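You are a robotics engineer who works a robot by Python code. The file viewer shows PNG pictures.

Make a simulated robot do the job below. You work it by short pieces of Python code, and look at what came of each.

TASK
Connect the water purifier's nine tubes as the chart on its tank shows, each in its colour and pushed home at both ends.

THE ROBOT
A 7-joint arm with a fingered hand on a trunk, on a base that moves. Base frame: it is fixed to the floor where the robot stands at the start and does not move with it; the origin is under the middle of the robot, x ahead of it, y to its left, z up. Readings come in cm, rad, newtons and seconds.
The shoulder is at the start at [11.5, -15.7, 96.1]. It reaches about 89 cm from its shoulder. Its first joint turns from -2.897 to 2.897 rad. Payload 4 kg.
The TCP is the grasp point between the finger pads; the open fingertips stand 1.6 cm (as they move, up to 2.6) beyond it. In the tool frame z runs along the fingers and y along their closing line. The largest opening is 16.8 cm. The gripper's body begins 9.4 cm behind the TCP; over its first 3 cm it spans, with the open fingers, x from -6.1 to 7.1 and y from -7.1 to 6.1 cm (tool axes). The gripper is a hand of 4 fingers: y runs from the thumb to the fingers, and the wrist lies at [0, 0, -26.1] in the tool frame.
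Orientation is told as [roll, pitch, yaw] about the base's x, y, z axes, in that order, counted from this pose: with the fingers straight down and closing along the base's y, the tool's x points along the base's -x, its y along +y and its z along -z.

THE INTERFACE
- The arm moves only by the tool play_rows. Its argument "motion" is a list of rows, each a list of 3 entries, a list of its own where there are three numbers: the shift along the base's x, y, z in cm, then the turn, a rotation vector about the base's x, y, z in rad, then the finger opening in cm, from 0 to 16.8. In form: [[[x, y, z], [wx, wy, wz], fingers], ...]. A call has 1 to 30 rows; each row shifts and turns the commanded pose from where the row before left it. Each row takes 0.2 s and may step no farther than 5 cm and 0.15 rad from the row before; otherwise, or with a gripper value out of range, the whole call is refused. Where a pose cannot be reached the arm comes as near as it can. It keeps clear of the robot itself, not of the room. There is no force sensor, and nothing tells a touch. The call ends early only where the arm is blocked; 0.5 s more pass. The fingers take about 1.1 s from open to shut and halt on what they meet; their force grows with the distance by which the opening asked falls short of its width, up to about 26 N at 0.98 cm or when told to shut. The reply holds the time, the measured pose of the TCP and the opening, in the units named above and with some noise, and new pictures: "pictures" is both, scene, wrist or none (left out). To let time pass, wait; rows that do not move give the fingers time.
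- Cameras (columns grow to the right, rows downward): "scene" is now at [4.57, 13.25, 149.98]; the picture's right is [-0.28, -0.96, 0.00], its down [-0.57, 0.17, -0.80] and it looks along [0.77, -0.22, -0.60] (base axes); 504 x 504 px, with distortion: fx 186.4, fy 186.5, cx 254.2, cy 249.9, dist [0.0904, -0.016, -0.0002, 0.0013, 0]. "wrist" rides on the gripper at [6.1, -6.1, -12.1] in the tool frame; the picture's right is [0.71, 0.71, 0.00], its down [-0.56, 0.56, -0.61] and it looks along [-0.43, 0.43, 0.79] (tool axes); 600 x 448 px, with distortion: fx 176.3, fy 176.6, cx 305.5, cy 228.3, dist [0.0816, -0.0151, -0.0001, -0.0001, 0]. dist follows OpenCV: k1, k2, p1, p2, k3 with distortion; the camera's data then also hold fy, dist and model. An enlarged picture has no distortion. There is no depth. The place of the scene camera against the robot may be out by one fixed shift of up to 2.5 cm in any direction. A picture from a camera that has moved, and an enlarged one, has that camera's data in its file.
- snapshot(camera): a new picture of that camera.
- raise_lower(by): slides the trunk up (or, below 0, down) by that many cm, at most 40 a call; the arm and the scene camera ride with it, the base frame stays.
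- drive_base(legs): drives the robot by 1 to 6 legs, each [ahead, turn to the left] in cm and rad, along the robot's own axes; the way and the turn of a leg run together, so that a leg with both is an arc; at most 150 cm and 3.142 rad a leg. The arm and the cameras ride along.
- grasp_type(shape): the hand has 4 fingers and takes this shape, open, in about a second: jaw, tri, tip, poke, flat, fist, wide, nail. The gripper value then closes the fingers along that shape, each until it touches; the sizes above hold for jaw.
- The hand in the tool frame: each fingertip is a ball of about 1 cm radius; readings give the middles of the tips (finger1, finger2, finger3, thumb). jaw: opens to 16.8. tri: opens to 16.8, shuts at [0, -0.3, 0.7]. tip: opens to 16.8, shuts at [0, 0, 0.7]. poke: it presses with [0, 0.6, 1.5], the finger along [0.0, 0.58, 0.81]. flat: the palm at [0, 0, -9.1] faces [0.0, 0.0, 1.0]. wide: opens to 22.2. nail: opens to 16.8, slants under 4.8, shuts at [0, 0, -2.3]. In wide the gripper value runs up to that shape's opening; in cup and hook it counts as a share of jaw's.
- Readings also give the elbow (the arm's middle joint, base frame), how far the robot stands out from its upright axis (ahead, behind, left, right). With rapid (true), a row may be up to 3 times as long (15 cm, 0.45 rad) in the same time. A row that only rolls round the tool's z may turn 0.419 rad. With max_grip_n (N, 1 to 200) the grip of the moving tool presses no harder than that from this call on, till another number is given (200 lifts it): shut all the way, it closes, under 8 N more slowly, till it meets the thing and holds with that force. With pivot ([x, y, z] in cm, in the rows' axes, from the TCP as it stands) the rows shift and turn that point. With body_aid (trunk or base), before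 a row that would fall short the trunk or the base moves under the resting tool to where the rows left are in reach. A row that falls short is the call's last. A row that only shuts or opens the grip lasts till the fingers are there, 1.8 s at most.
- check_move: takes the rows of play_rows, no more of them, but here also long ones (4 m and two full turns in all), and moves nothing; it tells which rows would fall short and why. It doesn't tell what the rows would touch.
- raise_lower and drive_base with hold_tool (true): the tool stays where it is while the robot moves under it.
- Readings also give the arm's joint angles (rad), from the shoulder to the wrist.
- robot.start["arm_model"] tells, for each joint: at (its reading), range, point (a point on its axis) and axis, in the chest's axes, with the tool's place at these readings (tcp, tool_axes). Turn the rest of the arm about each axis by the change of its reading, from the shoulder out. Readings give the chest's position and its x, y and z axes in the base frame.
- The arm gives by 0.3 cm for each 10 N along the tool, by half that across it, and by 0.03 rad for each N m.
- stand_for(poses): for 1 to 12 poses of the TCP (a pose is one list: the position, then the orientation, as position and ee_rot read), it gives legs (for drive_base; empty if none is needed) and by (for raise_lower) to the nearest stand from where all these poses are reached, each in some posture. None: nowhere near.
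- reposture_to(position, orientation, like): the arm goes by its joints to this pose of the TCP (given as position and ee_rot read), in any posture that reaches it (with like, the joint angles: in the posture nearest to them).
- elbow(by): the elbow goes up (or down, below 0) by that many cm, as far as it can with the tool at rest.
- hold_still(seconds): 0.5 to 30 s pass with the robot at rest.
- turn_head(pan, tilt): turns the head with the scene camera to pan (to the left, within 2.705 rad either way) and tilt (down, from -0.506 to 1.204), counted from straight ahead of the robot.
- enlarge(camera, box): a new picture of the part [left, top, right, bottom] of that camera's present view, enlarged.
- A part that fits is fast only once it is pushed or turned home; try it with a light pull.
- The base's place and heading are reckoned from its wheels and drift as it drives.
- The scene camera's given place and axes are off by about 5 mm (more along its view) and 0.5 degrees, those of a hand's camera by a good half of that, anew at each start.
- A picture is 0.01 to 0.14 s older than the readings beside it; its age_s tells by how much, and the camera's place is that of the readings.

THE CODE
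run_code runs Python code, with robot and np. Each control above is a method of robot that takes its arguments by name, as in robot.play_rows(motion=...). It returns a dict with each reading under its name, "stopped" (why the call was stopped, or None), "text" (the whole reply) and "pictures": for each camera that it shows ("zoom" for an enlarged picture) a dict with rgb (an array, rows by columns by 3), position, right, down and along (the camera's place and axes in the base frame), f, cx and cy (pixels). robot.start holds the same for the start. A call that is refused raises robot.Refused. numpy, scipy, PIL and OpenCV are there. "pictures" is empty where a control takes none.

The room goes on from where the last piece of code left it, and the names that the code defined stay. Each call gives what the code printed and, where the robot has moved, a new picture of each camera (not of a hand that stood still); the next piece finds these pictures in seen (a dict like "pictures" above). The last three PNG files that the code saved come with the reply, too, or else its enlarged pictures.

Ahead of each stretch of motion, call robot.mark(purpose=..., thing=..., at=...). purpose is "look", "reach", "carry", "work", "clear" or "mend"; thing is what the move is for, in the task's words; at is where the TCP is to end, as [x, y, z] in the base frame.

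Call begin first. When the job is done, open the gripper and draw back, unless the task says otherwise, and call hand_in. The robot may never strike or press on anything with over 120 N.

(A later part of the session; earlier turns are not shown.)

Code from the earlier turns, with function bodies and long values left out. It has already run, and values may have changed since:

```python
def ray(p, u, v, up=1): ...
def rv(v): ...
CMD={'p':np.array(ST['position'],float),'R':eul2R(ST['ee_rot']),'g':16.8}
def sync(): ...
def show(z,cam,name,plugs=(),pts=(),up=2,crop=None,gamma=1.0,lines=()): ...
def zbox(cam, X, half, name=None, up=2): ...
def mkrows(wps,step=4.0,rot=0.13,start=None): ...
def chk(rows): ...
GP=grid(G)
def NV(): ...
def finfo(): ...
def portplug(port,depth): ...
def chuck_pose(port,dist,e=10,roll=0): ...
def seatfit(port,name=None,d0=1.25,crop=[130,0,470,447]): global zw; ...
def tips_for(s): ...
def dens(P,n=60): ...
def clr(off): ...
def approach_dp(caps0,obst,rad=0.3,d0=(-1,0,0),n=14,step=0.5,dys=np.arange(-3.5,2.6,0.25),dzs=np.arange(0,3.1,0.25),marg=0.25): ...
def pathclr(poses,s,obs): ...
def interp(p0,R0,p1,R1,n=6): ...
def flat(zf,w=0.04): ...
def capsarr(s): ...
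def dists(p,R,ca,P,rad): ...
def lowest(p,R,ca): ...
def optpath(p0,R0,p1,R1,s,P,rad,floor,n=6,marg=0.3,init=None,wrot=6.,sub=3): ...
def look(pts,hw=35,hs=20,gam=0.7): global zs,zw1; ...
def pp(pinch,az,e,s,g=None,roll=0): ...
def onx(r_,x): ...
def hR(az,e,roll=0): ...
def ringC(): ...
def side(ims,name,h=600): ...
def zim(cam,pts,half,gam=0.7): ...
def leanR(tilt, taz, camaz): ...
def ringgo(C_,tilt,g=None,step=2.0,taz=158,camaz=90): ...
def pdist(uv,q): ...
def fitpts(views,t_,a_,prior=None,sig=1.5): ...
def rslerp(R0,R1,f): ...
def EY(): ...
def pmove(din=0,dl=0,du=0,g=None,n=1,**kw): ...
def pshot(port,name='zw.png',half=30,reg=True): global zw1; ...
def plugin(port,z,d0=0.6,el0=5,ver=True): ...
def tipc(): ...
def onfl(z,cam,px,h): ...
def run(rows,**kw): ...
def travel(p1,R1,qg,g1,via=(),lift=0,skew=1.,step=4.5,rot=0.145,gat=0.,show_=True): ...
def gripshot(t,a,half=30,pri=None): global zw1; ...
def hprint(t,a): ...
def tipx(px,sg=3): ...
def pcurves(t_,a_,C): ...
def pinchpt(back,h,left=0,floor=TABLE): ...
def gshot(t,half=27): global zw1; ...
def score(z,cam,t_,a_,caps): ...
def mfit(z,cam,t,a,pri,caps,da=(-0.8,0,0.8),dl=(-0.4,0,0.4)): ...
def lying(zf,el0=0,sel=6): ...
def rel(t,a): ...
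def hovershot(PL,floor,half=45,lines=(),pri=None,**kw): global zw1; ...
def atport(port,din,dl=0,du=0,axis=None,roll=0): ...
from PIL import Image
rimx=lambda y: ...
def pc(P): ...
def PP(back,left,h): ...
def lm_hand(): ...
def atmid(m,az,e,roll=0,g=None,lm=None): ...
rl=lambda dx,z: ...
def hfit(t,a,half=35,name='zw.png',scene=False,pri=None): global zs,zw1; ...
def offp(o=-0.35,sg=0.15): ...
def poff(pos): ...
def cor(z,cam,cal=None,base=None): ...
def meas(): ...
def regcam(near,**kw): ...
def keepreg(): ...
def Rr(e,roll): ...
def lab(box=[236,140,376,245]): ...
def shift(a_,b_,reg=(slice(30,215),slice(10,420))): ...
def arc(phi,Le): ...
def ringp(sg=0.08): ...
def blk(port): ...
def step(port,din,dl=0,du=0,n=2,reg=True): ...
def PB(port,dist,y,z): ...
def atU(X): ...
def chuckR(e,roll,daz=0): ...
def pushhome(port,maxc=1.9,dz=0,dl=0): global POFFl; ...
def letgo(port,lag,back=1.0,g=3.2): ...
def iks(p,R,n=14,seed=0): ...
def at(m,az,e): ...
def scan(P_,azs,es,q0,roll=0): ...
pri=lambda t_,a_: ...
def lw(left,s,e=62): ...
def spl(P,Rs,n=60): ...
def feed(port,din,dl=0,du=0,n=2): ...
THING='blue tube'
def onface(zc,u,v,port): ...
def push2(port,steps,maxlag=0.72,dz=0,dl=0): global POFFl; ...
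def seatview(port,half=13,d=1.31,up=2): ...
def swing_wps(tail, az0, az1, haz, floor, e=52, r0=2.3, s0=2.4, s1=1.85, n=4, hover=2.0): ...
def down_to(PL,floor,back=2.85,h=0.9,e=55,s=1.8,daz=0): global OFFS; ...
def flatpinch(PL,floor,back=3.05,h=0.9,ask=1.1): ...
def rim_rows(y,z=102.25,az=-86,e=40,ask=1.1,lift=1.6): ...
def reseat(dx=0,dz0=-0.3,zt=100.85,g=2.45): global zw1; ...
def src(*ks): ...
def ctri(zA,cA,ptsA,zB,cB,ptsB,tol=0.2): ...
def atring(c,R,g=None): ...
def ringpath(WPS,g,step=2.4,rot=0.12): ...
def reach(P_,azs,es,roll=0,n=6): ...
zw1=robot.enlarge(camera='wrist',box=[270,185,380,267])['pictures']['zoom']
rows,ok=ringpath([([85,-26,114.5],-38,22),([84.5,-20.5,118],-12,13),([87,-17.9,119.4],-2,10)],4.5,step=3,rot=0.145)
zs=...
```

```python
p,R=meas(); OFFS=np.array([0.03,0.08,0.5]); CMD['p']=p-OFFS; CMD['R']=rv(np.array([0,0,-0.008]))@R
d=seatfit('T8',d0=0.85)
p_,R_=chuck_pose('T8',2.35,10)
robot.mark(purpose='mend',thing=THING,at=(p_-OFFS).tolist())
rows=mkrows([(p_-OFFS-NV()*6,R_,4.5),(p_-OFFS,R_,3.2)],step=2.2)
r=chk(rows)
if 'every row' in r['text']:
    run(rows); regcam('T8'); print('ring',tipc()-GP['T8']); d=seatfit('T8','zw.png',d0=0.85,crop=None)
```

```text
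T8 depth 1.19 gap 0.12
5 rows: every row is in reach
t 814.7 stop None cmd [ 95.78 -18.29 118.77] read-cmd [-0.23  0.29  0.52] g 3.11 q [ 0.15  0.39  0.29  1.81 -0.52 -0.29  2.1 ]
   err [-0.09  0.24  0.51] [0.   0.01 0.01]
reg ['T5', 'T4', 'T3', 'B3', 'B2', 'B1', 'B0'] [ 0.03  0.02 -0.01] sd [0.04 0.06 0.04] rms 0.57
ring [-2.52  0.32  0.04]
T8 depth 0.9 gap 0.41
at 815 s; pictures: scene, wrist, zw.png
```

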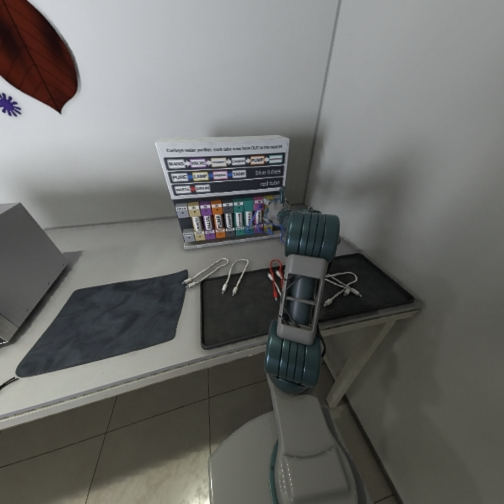

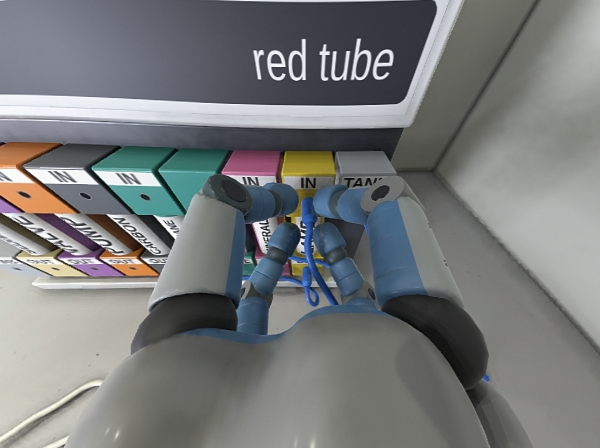

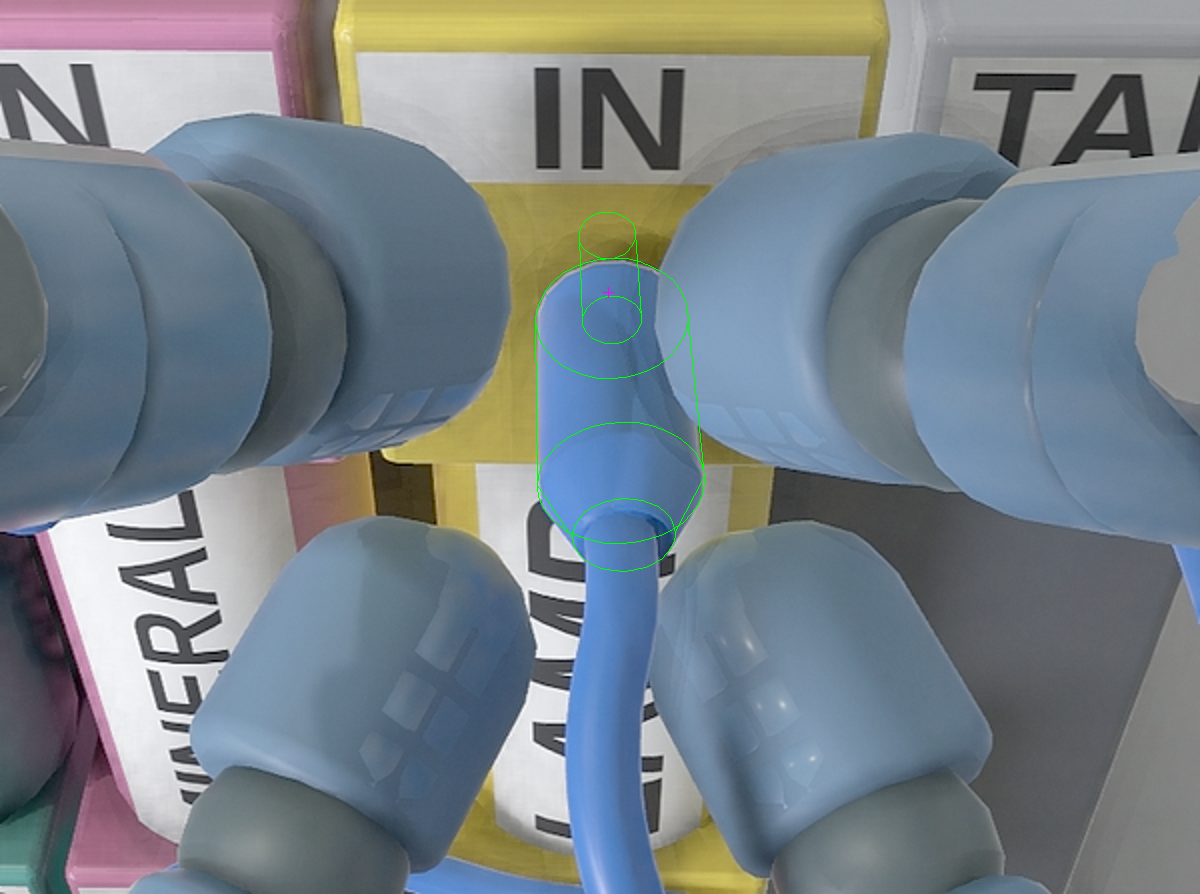

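```python
pmove(0.27,-0.2,-0.03,quiet=True); regcam('T8',verbose=False); print('ring',tipc()-GP['T8'])
lag=push2('T8',(0.6,0.3,0.2,0.15,0.15)); print(lag)
```

```text
ring [-2.19  0.04 -0.1 ]
ring [-2.35 -0.05 -0.23] g 0.99
cmd 0.60 adv 0.17 lag 0.43 ring [-2.21  0.01 -0.13] g 1.0
cmd 0.90 adv 0.37 lag 0.53 ring [-2.04 -0.1  -0.09] g 1.0
cmd 1.10 adv 0.54 lag 0.56 ring [-1.87 -0.04 -0.2 ] g 1.01
cmd 1.25 adv 0.55 lag 0.70 ring [-1.86 -0.03 -0.19] g 1.01
cmd 1.40 adv 0.57 lag 0.83 ring [-1.84 -0.02 -0.18] g 1.01
0.8326889818867346
at 821 s; pictures: scene, wrist, 3815_zoom.png, 3817_zoom.png, 3819_zoom.png
```

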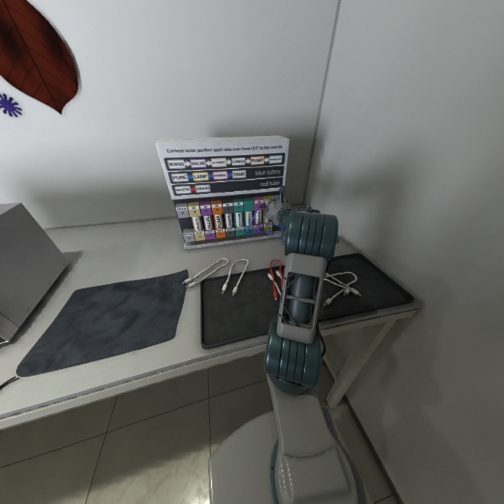

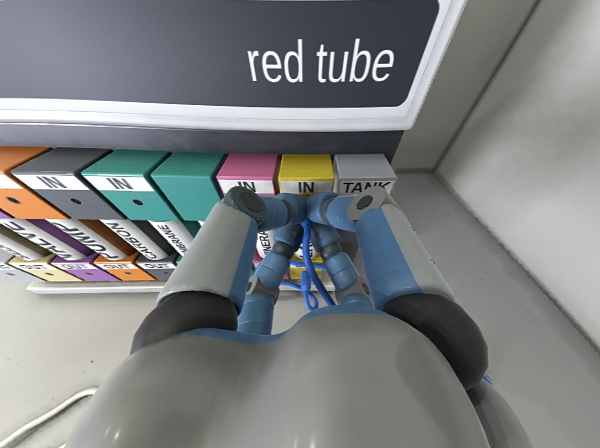

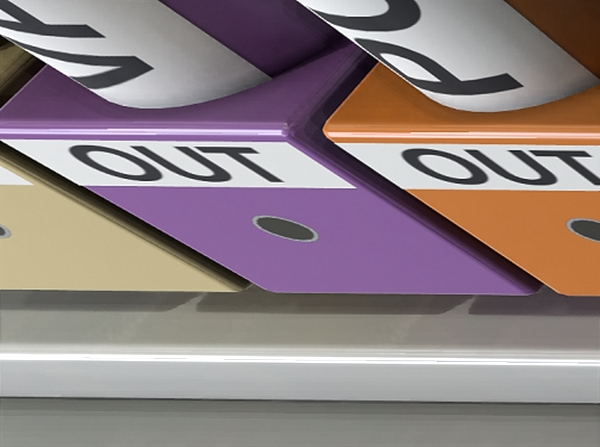

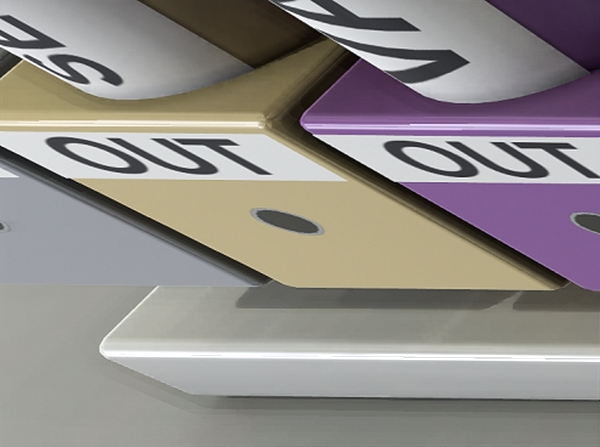

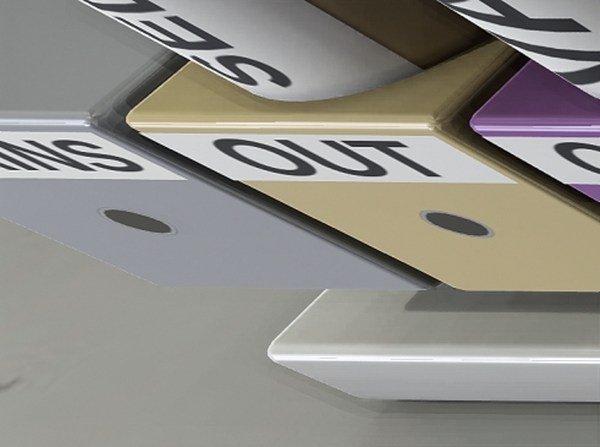

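```python
letgo('T8',lag)
import os
im=seatview('T8'); 
try:
    im.save('a.png')
except Exception as e: print(type(im),e)
if os.path.exists('tmp.png'): os.remove('tmp.png')
```

```text
reg ['T5', 'T4', 'T3', 'B3', 'B2', 'B1', 'B0'] [0.18 0.02 0.14] sd [0.05 0.06 0.05] rms 0.78
T8 depth 1.53 gap -0.22
at 824 s; pictures: scene, wrist, zw.png, a.png
```

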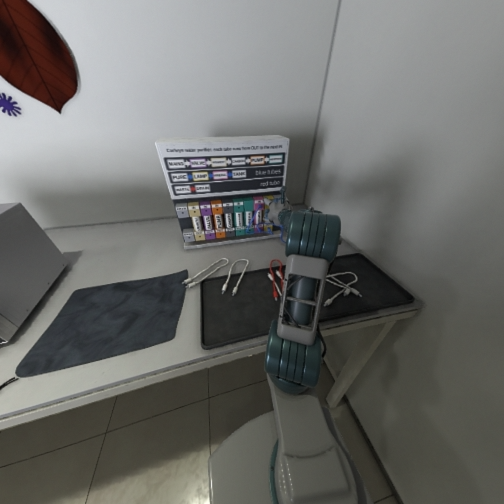

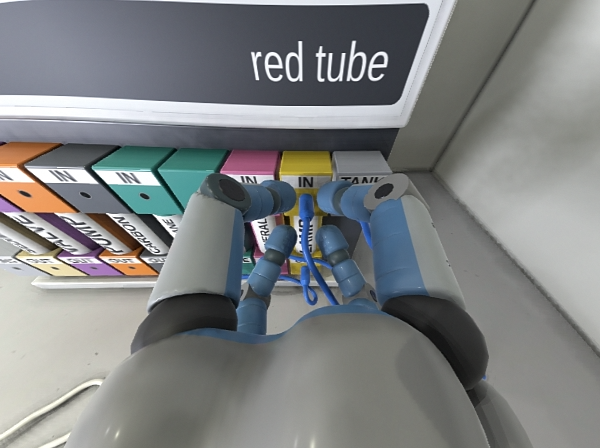

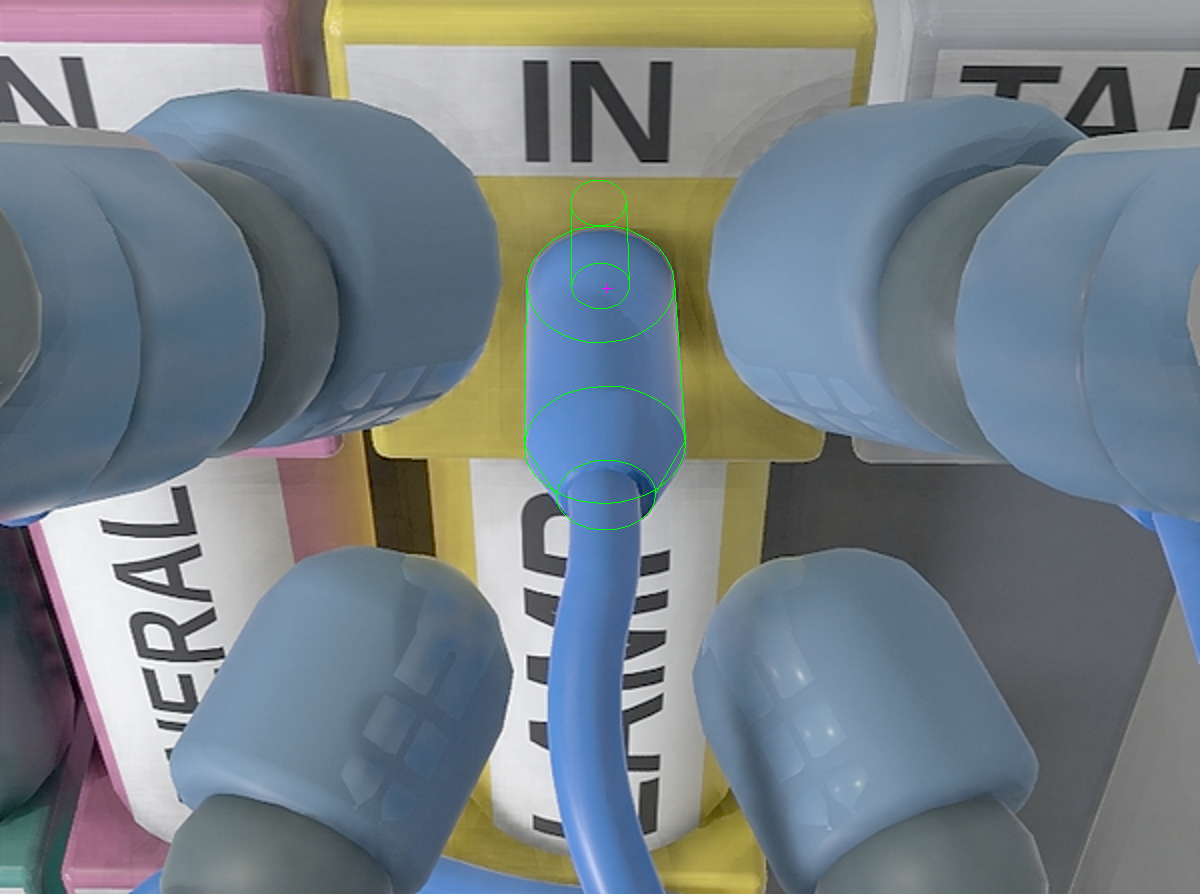

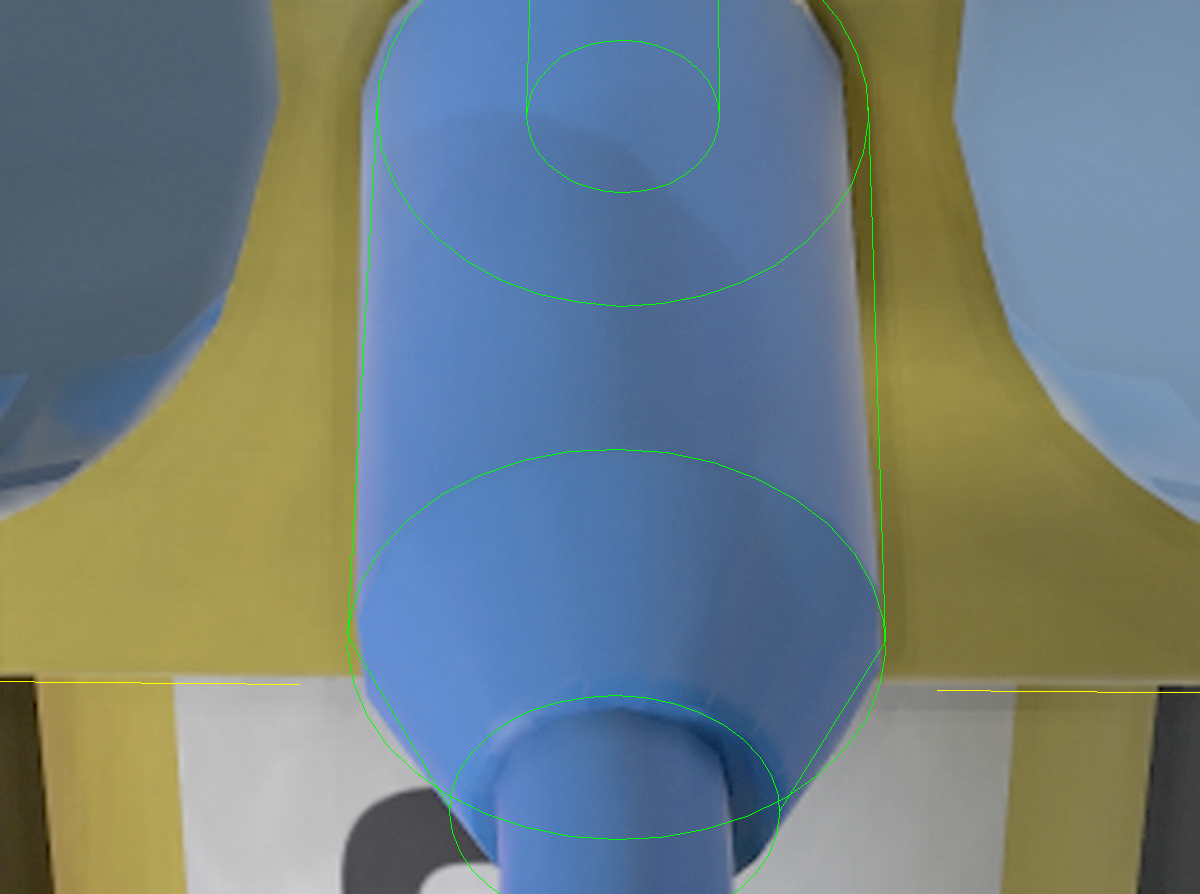

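```python
OFFS=meas()[0]-CMD['p']; print(OFFS); OFFS=np.array([0.03,0.08,0.5])
c=tipc()
rows,ok=ringpath([((c-NV()*4).tolist(),-2,11),([86.5,-19,117.5],-5,20),([83.5,-22,109],-12,40)],5.0,step=3.2,rot=0.145)
if ok:
    robot.mark(purpose='mend',thing=THING,at=[83.5,-22,109]); run(rows); regcam('B6')
    zwB=robot.enlarge(camera='wrist',box=[200,40,520,279])['pictures']['zoom']; show(zwB,'w','zw.png',gamma=0.7)
    zs=zbox('scene',[[92,-22,109],[87,-37,100]],22); show(zs,'s','zs.png',gamma=0.7)
```

```text
[-0.13  0.32  0.49]
[92.15950207785208, -18.007985960262005, 119.21863159221435] [ 0.17  0.43  0.16  1.99 -0.56 -0.31  2.05] 0.0 3.9
[86.5, -19, 117.5] [ 0.17  0.48 -0.02  2.12 -0.52 -0.11  2.08] 0.0 9.7
[83.5, -22, 109] [ 0.13  0.48  0.05  2.04 -0.3   0.2   2.16] 0.0 16.5
7 rows: every row is in reach
t 825.6 stop None cmd [ 83.01 -21.98 108.9 ] read-cmd [-0.25  0.26  0.26] g 5.02 q [ 0.13  0.49  0.04  2.05 -0.33  0.22  2.16]
   err [-0.06  0.44  0.27] [ 0.01 -0.    0.01]
reg ['B6', 'B5', 'B4'] [-0.08 -0.1  -0.06] sd [0.05 0.04 0.04] rms 0.54
at 826 s; pictures: scene, wrist, zw.png, zs.png
```

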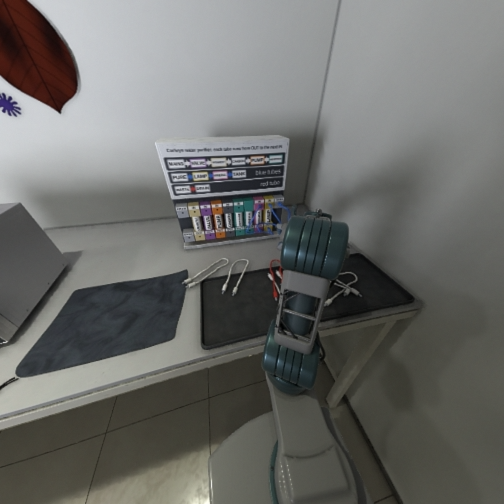

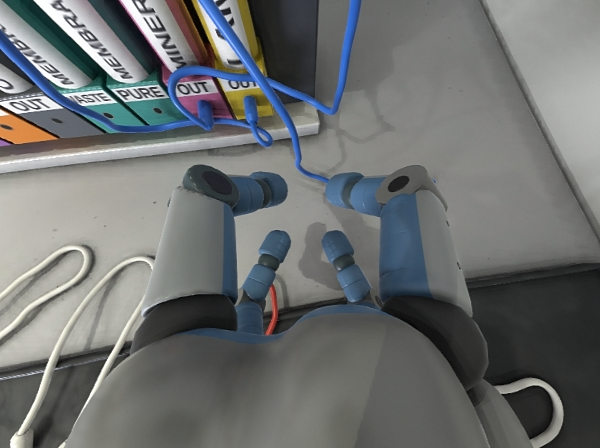

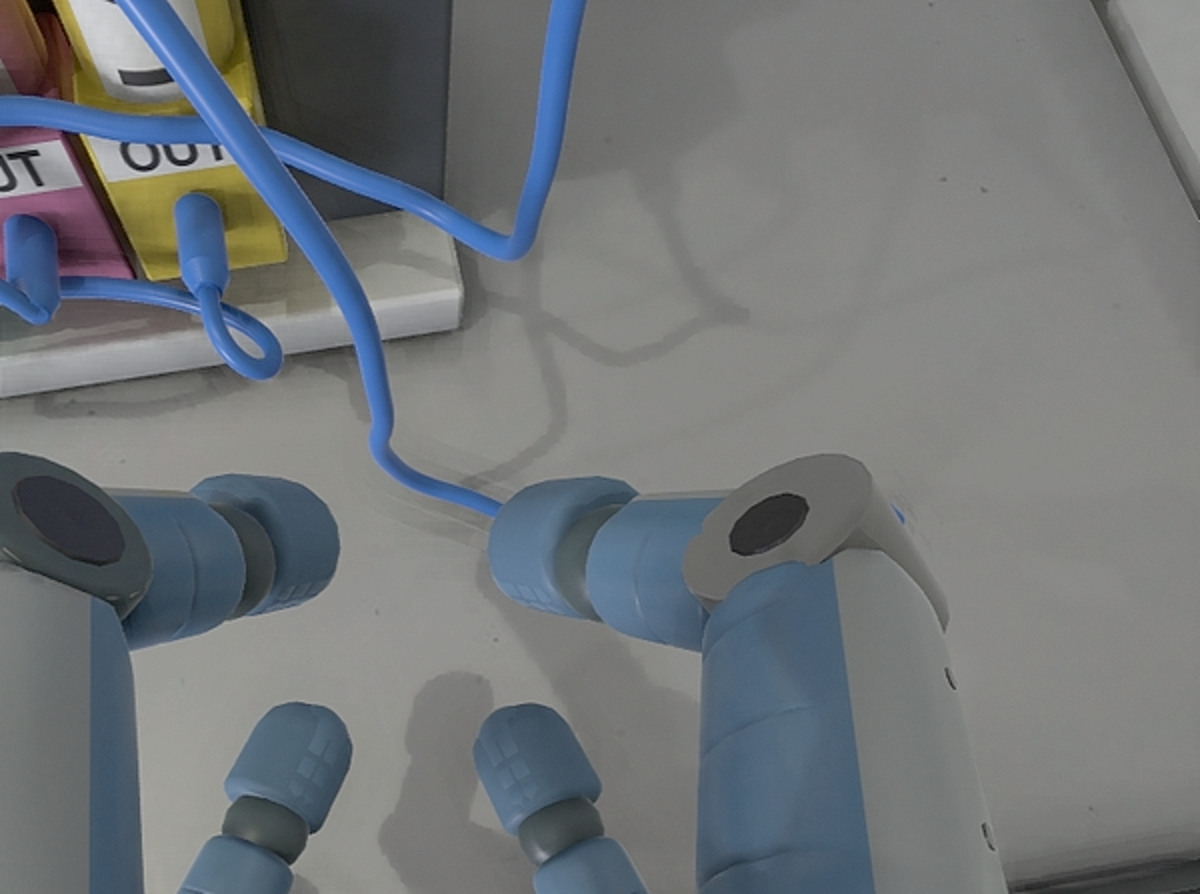

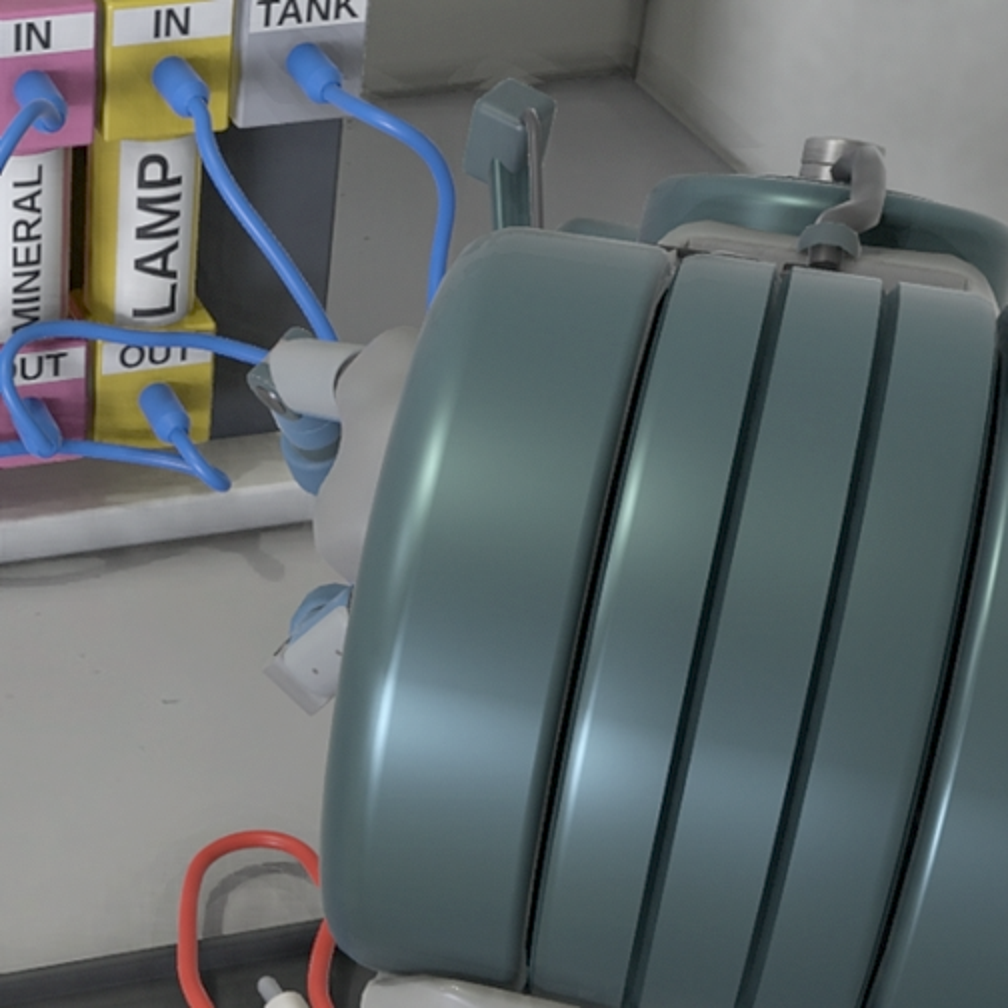

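```python
C8=ctri(zwB,'w',[(140,15),(200,90),(260,170),(310,235)],zs,'s',[(200,110),(212,160),(245,215),(285,270),(325,335),(350,385),(365,430)])
print(onfl(zwB,'w',[(378,445),(420,482),(495,508),(898,517)],99.43))
zc=cor(zwB,'w')
for x in (89,90,91,92): print(x,[onx(ray(zc,*p,2),x).round(1).tolist() for p in [(310,235),(360,315),(378,400),(378,445)]])
print('B8 loop',[onx(ray(zc,265,368,2),x).round(1).tolist() for x in (92,93,94)])
reach([92,-25,104],(10,20,30),(35,45),n=3)
```

```text
(140, 15) 128 [ 91.44 -19.49 115.81] 0.0
(200, 90) 153 [ 91.07 -20.04 114.99] 0.0
(260, 170) 183 [ 90.63 -20.67 113.96] 0.02
(310, 235) 212 [ 90.33 -21.3  112.85] 0.0
[[ 94.3  -22.55  99.43]
 [ 92.46 -23.81  99.43]
 [ 90.86 -26.33  99.43]
 [ 87.48 -40.78  99.43]]
89 [[89.0, -21.3, 114.1], [89.0, -21.9, 112.3], [89.0, -22.1, 109.7], [89.0, -22.0, 107.9]]
90 [[90.0, -21.3, 113.2], [90.0, -22.0, 111.1], [90.0, -22.2, 108.3], [90.0, -22.1, 106.3]]
91 [[91.0, -21.3, 112.2], [91.0, -22.1, 109.9], [91.0, -22.3, 106.8], [91.0, -22.2, 104.7]]
92 [[92.0, -21.3, 111.2], [92.0, -22.2, 108.8], [92.0, -22.4, 105.4], [92.0, -22.3, 103.1]]
B8 loop [[92.0, -19.6, 107.6], [93.0, -19.5, 106.3], [94.0, -19.4, 105.1]]
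[92, -25, 104] az 10 e35:[0.3, 0.4, 0.6, 1.6, -0.7, 0.2, 1.9] e45:[0.3, 0.3, 0.6, 1.4, -0.6, 0.5, 2.0]
[92, -25, 104] az 20 e35:[0.4, 0.3, 0.7, 1.4, -0.9, 0.3, 1.9] e45:[0.4, 0.2, 0.7, 1.2, -0.8, 0.6, 2.0]
[92, -25, 104] az 30 e35:[0.6, 0.2, 0.9, 1.0, -1.1, 0.5, 2.0] e45:[0.6, 0.1, 1.0, 0.8, -1.1, 0.7, 2.2]
at 826 s; pictures: none, as the robot has not moved
```

```python
OFFS=np.array([-0.1,0.3,0.3])
rows,ok=ringpath([([88,-22.4,108.8],-12,34),([92.8,-22.8,108],-12,30)],5.0,step=3.0,rot=0.145)
if ok:
    robot.mark(purpose='mend',thing=THING,at=[92.8,-22.8,108]); run(rows,quiet=True); Image.fromarray(robot.snapshot(camera='wrist')['pictures']['wrist']['rgb']).save('a.png')
    rows,ok=ringpath([([92,-19,108.3],-12,30),([91.3,-14.8,108.5],-12,30)],5.0,step=1.6)
    run(rows)
    zs=zbox('scene',[[92,-22,109],[87,-37,100]],22); show(zs,'s','zs.png',gamma=0.7)
```

```text
[88, -22.4, 108.8] [ 0.11  0.46  0.19  1.96 -0.29  0.05  2.17] 0.0 13.7
[92.8, -22.8, 108] [ 0.1   0.42  0.35  1.83 -0.26 -0.06  2.19] 0.0 12.5
4 rows: every row is in reach
[92, -19, 108.3] [ 0.03  0.43  0.27  1.92 -0.21 -0.08  2.22] 0.0 11.6
[91.3, -14.8, 108.5] [-0.05  0.43  0.21  1.99 -0.14 -0.1   2.26] 0.0 12.1
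6 rows: every row is in reach
t 828.6 stop None cmd [ 90.87 -14.99 108.51] read-cmd [-0.36  0.42  0.46] g 5.03 q [-0.05  0.43  0.19  2.   -0.15 -0.09  2.26]
   err [-0.25  0.28  0.37] [ 0.   -0.    0.01]
at 829 s; pictures: scene, wrist, a.png, zs.png
```

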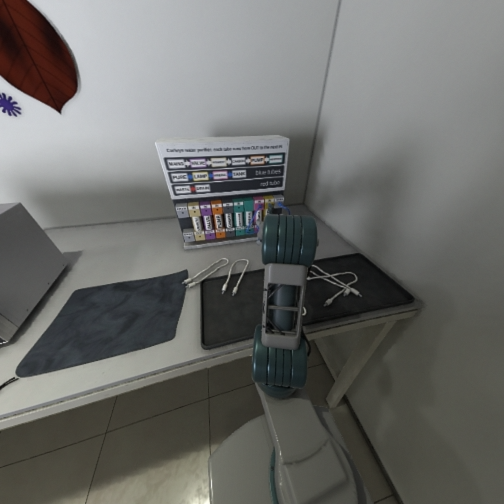

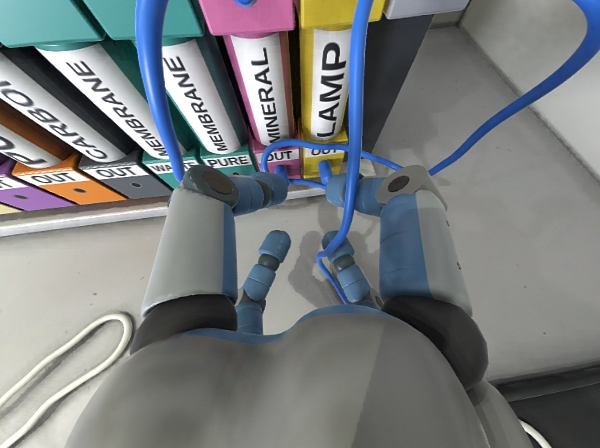

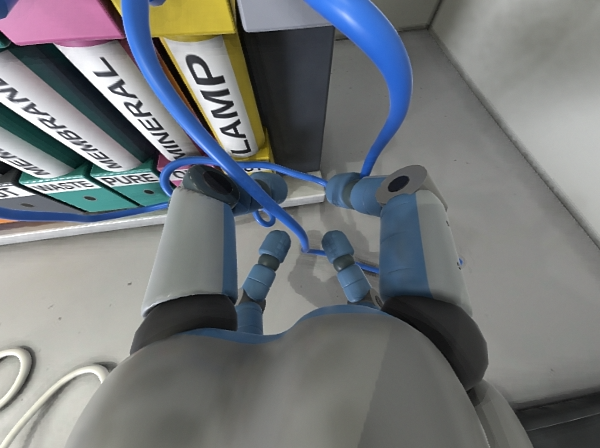

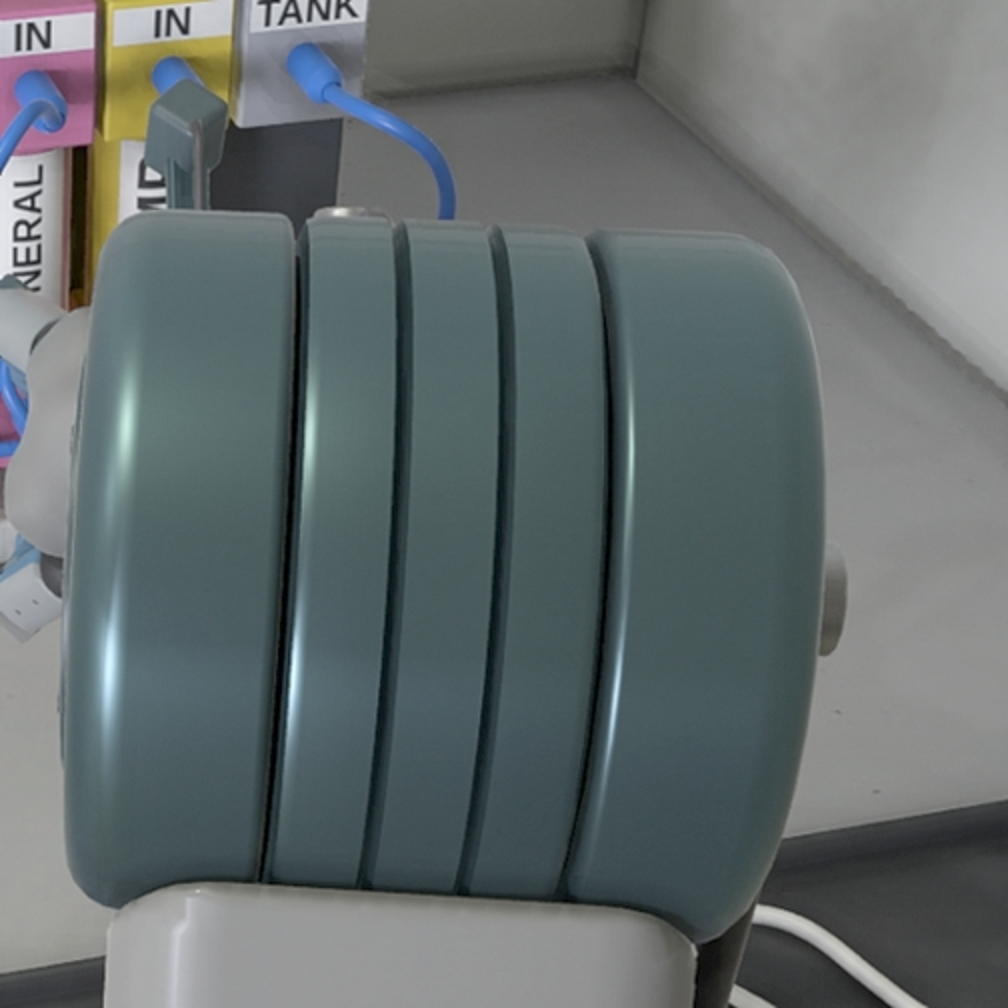

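```python
zB=robot.enlarge(camera='wrist',box=[280,220,400,310])['pictures']['zoom']; show(zB,'w','a.png',gamma=0.6)
print(onfl(zB,'w',[(400,400),(650,800)],99.43))
rows,ok=ringpath([([90.3,-17.8,108.7],-12,30),([86,-18.2,109.5],-20,34),([82.5,-20,109],-45,42)],5.0,step=2.5,rot=0.145)
if ok:
    robot.mark(purpose='mend',thing=THING,at=[82.5,-20,109]); run(rows)
    zw1=zbox('wrist',[[84,-30,100]],80); show(zw1,'w','zw.png',gamma=0.6)
    zs=zbox('scene',[[92,-22,109],[84,-37,100]],22); show(zs,'s','zs.png',gamma=0.7)
```

```text
[[ 89.24 -16.24  99.43]
 [ 83.97 -18.08  99.43]]
[90.3, -17.8, 108.7] [ 0.01  0.45  0.2   2.   -0.21 -0.09  2.22] 0.0 11.9
[86, -18.2, 109.5] [-0.07  0.5   0.07  2.08 -0.06  0.02  2.32] 0.0 13.9
[82.5, -20, 109] [-0.25  0.48  0.15  1.89  0.43  0.32  2.61] 0.0 17.0
7 rows: every row is in reach
t 831.3 stop None cmd [ 82.27 -19.97 109.11] read-cmd [-0.16  0.34  0.46] g 5.03 q [-0.26  0.5   0.13  1.9   0.42  0.32  2.61]
   err [-0.15  0.34  0.52] [ 0.   -0.01  0.01]
at 831 s; pictures: scene, wrist, a.png, zw.png, zs.png
```

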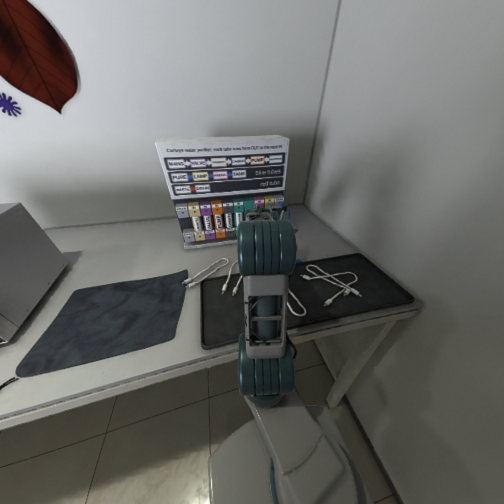

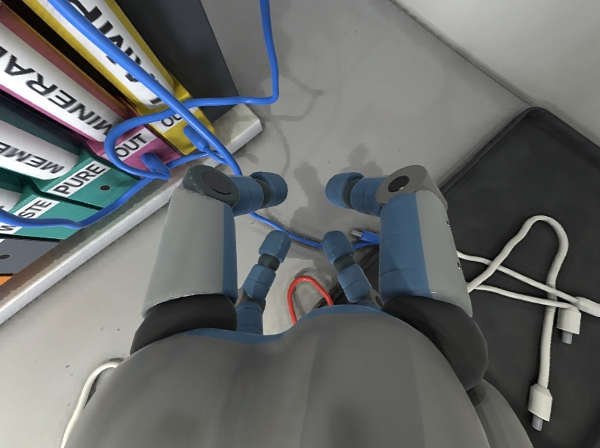

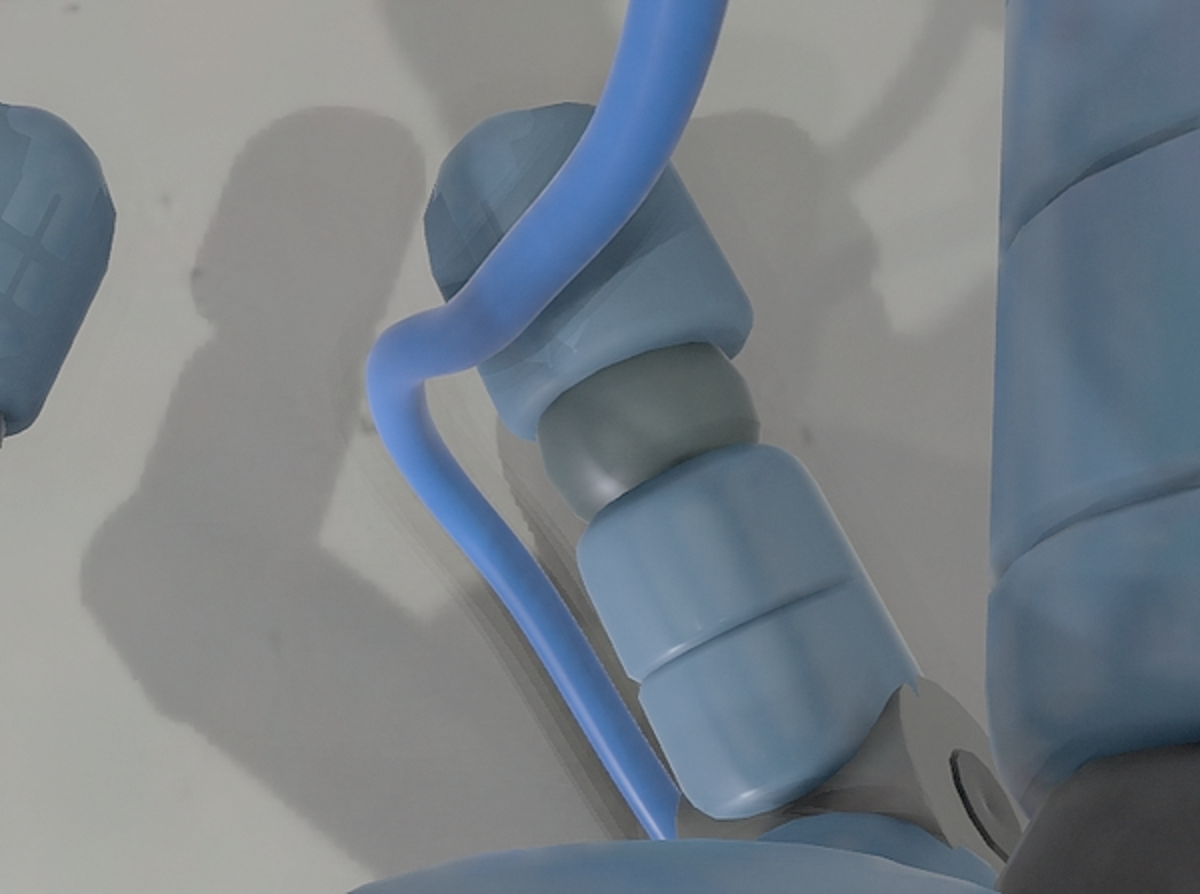

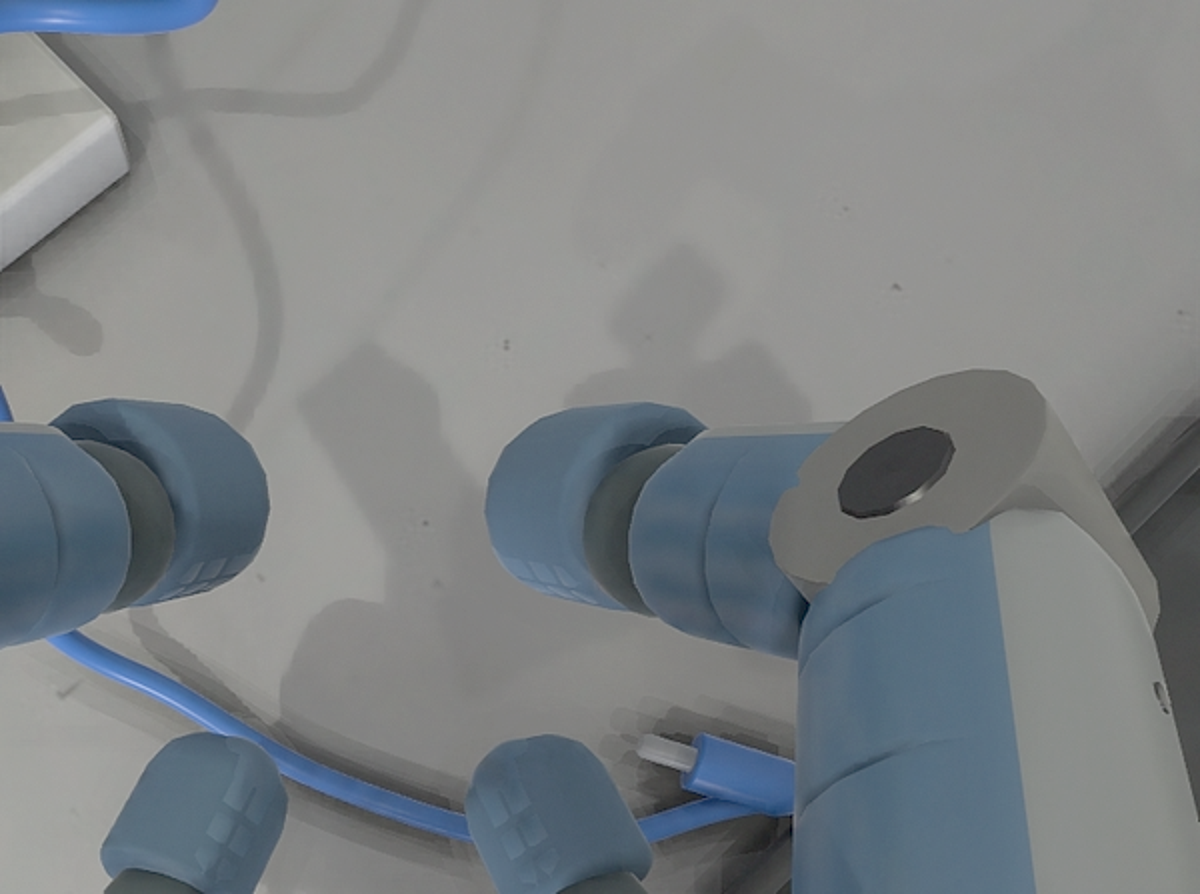

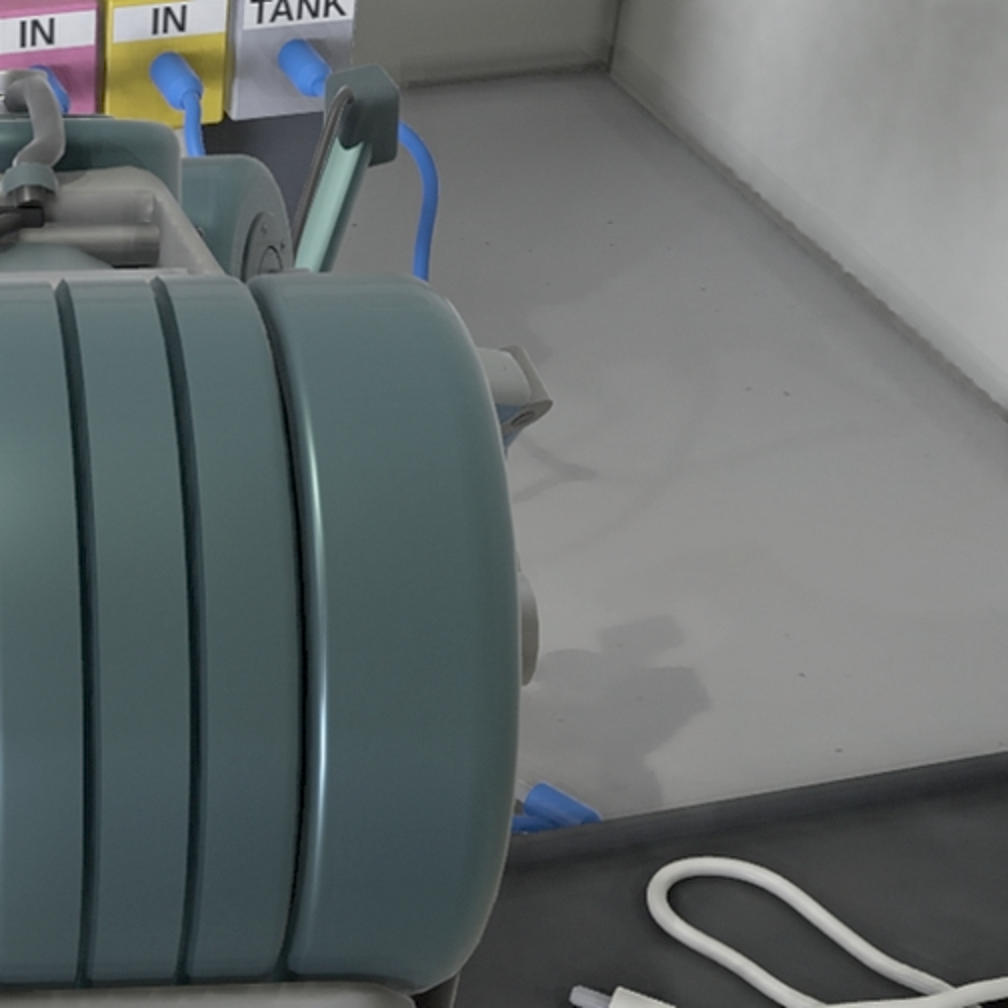

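```python
import time
zwB=robot.enlarge(camera='wrist',box=[40,0,340,224])['pictures']['zoom']; show(zwB,'w','zw.png',gamma=0.7)
zc=cor(zwB,'w')
zs=zbox('scene',[GP['T8']],18); show(zs,'s','zs.png',gamma=0.7)
```

```text
at 831 s; pictures: zw.png, zs.png
```

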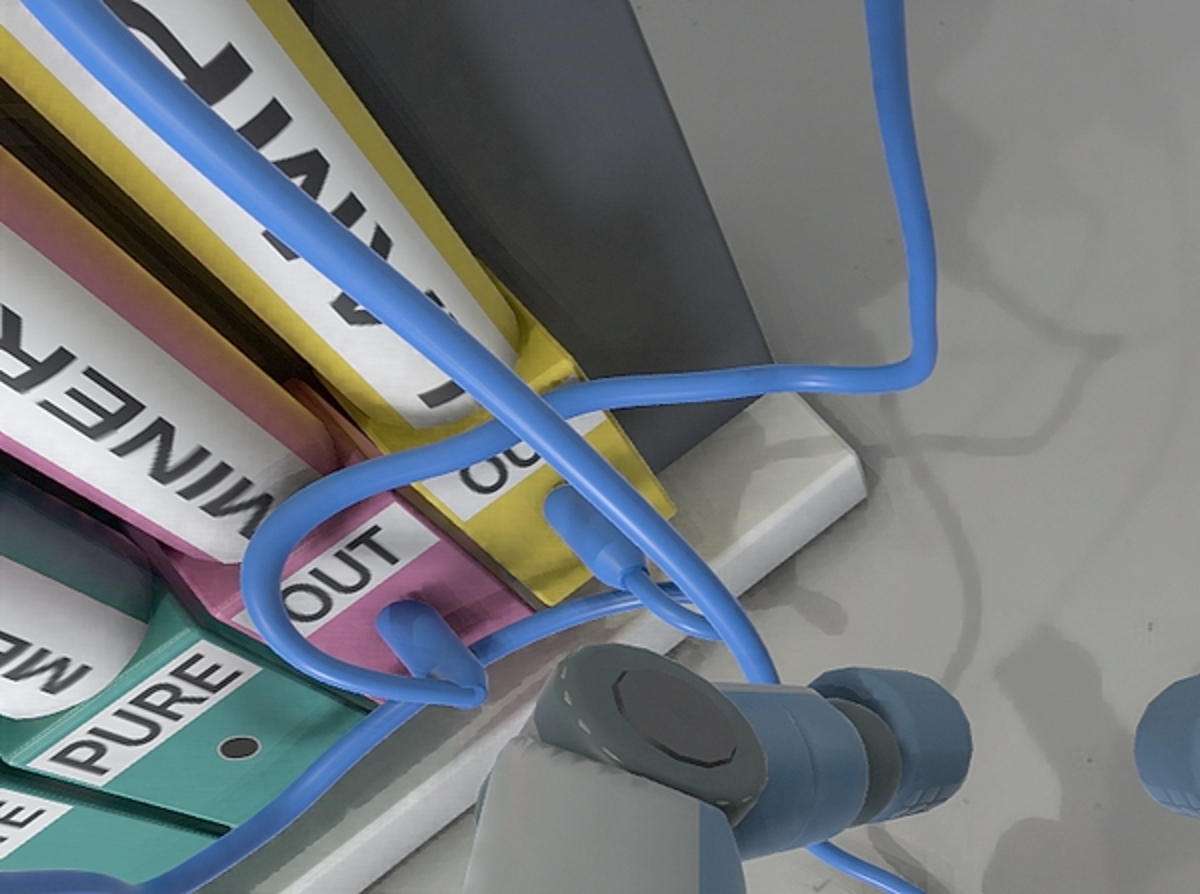

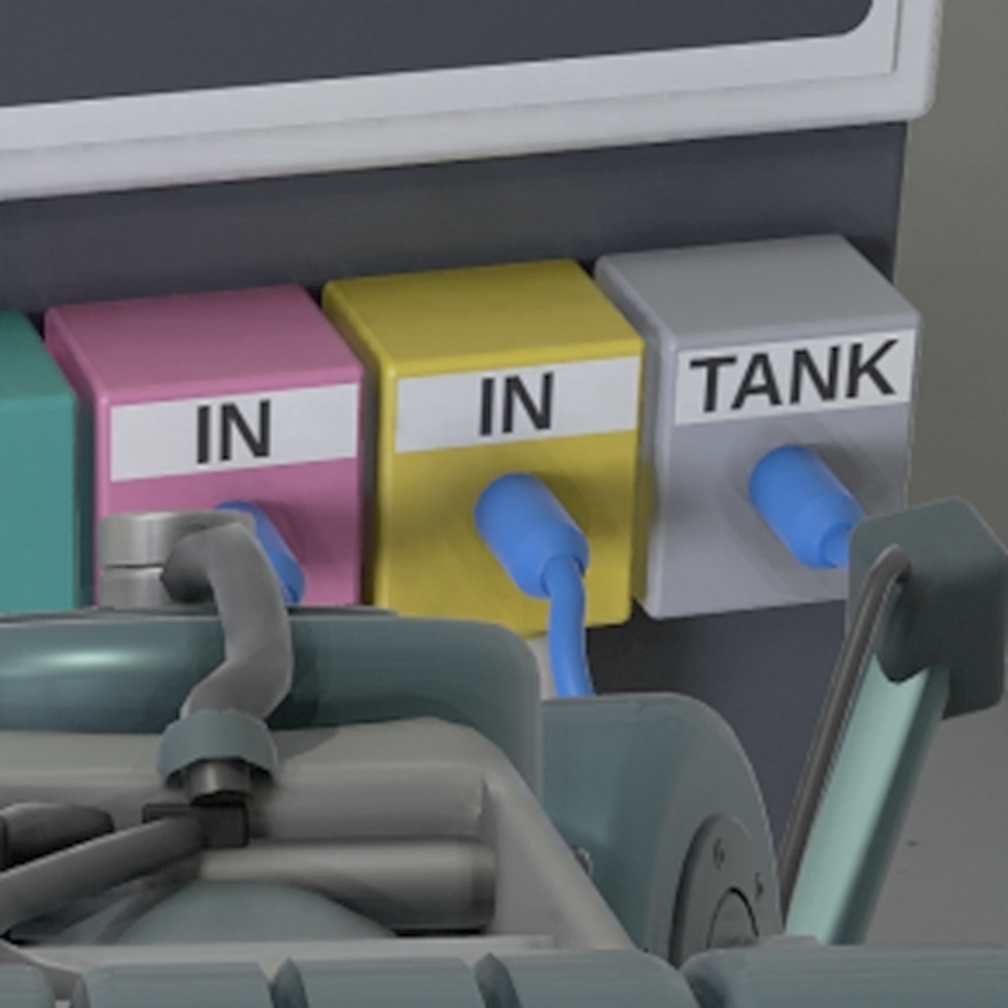

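```python
pts=[(250,180),(420,322),(580,460),(690,565),(755,660)]
for x in (90,91): print(x,[onx(ray(zc,*p,2),x).round(1).tolist() for p in pts])
OFFS=np.array([-0.15,0.32,0.45])
```

```text
90 [[90.0, -17.7, 118.7], [90.0, -18.0, 117.2], [90.0, -18.4, 115.0], [90.0, -18.7, 112.3], [90.0, -18.6, 109.2]]
91 [[91.0, -17.7, 118.2], [91.0, -18.0, 116.6], [91.0, -18.5, 114.1], [91.0, -18.9, 111.2], [91.0, -18.8, 107.8]]
at 831 s; pictures: none, as the robot has not moved
```

```python
robot.mark(purpose='mend',thing=THING,at=[93.3,-20.6,112.2])
rows,ok=ringpath([([84,-16.8,111.8],-36,32),([88.5,-17.7,112.6],-32,25),([93.3,-20.6,112.2],-32,24)],6.0,step=3,rot=0.145)
if ok:
    run(rows,quiet=True); Image.fromarray(robot.snapshot(camera='wrist')['pictures']['wrist']['rgb']).save('a.png')
    rows,ok=ringpath([([91.3,-24,111.5],-50,25),([88.3,-30,110.5],-64,28)],3.6,step=2.2,rot=0.13)
    if ok:
        robot.mark(purpose='mend',thing=THING,at=[88.3,-30,110.5]); run(rows); finfo()
```

```text
[84, -16.8, 111.8] [-0.29  0.5   0.06  2.05  0.36  0.07  2.57] 0.0 14.1
[88.5, -17.7, 112.6] [-0.25  0.47  0.16  1.99  0.31 -0.12  2.54] 0.0 10.0
[93.3, -20.6, 112.2] [-0.18  0.43  0.34  1.78  0.29 -0.1   2.52] 0.0 7.8
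6 rows: every row is in reach
[91.3, -24, 111.5] [-0.26  0.41  0.49  1.58  0.65  0.05  2.68] 0.0 10.7
[88.3, -30, 110.5] [-0.21  0.39  0.62  1.37  0.83  0.22  2.7 ] 0.0 16.5
6 rows: every row is in reach
t 834.9 stop None cmd [ 88.21 -29.83 110.34] read-cmd [-0.42  0.42  0.51] g 3.72 q [-0.23  0.42  0.58  1.42  0.8   0.21  2.71]
   err [-0.34  0.37  0.52] [ 0.01 -0.01  0.01]
g 3.72 tips(u,w,z): cam side [ 1.9  -1.85  0.7 ] [2.02 2.02 0.71] far side [-1.95 -1.92  0.79] [-1.9   1.89  0.6 ] z world [112.2  108.75 108.92 112.32]
at 835 s; pictures: scene, wrist, a.png
```

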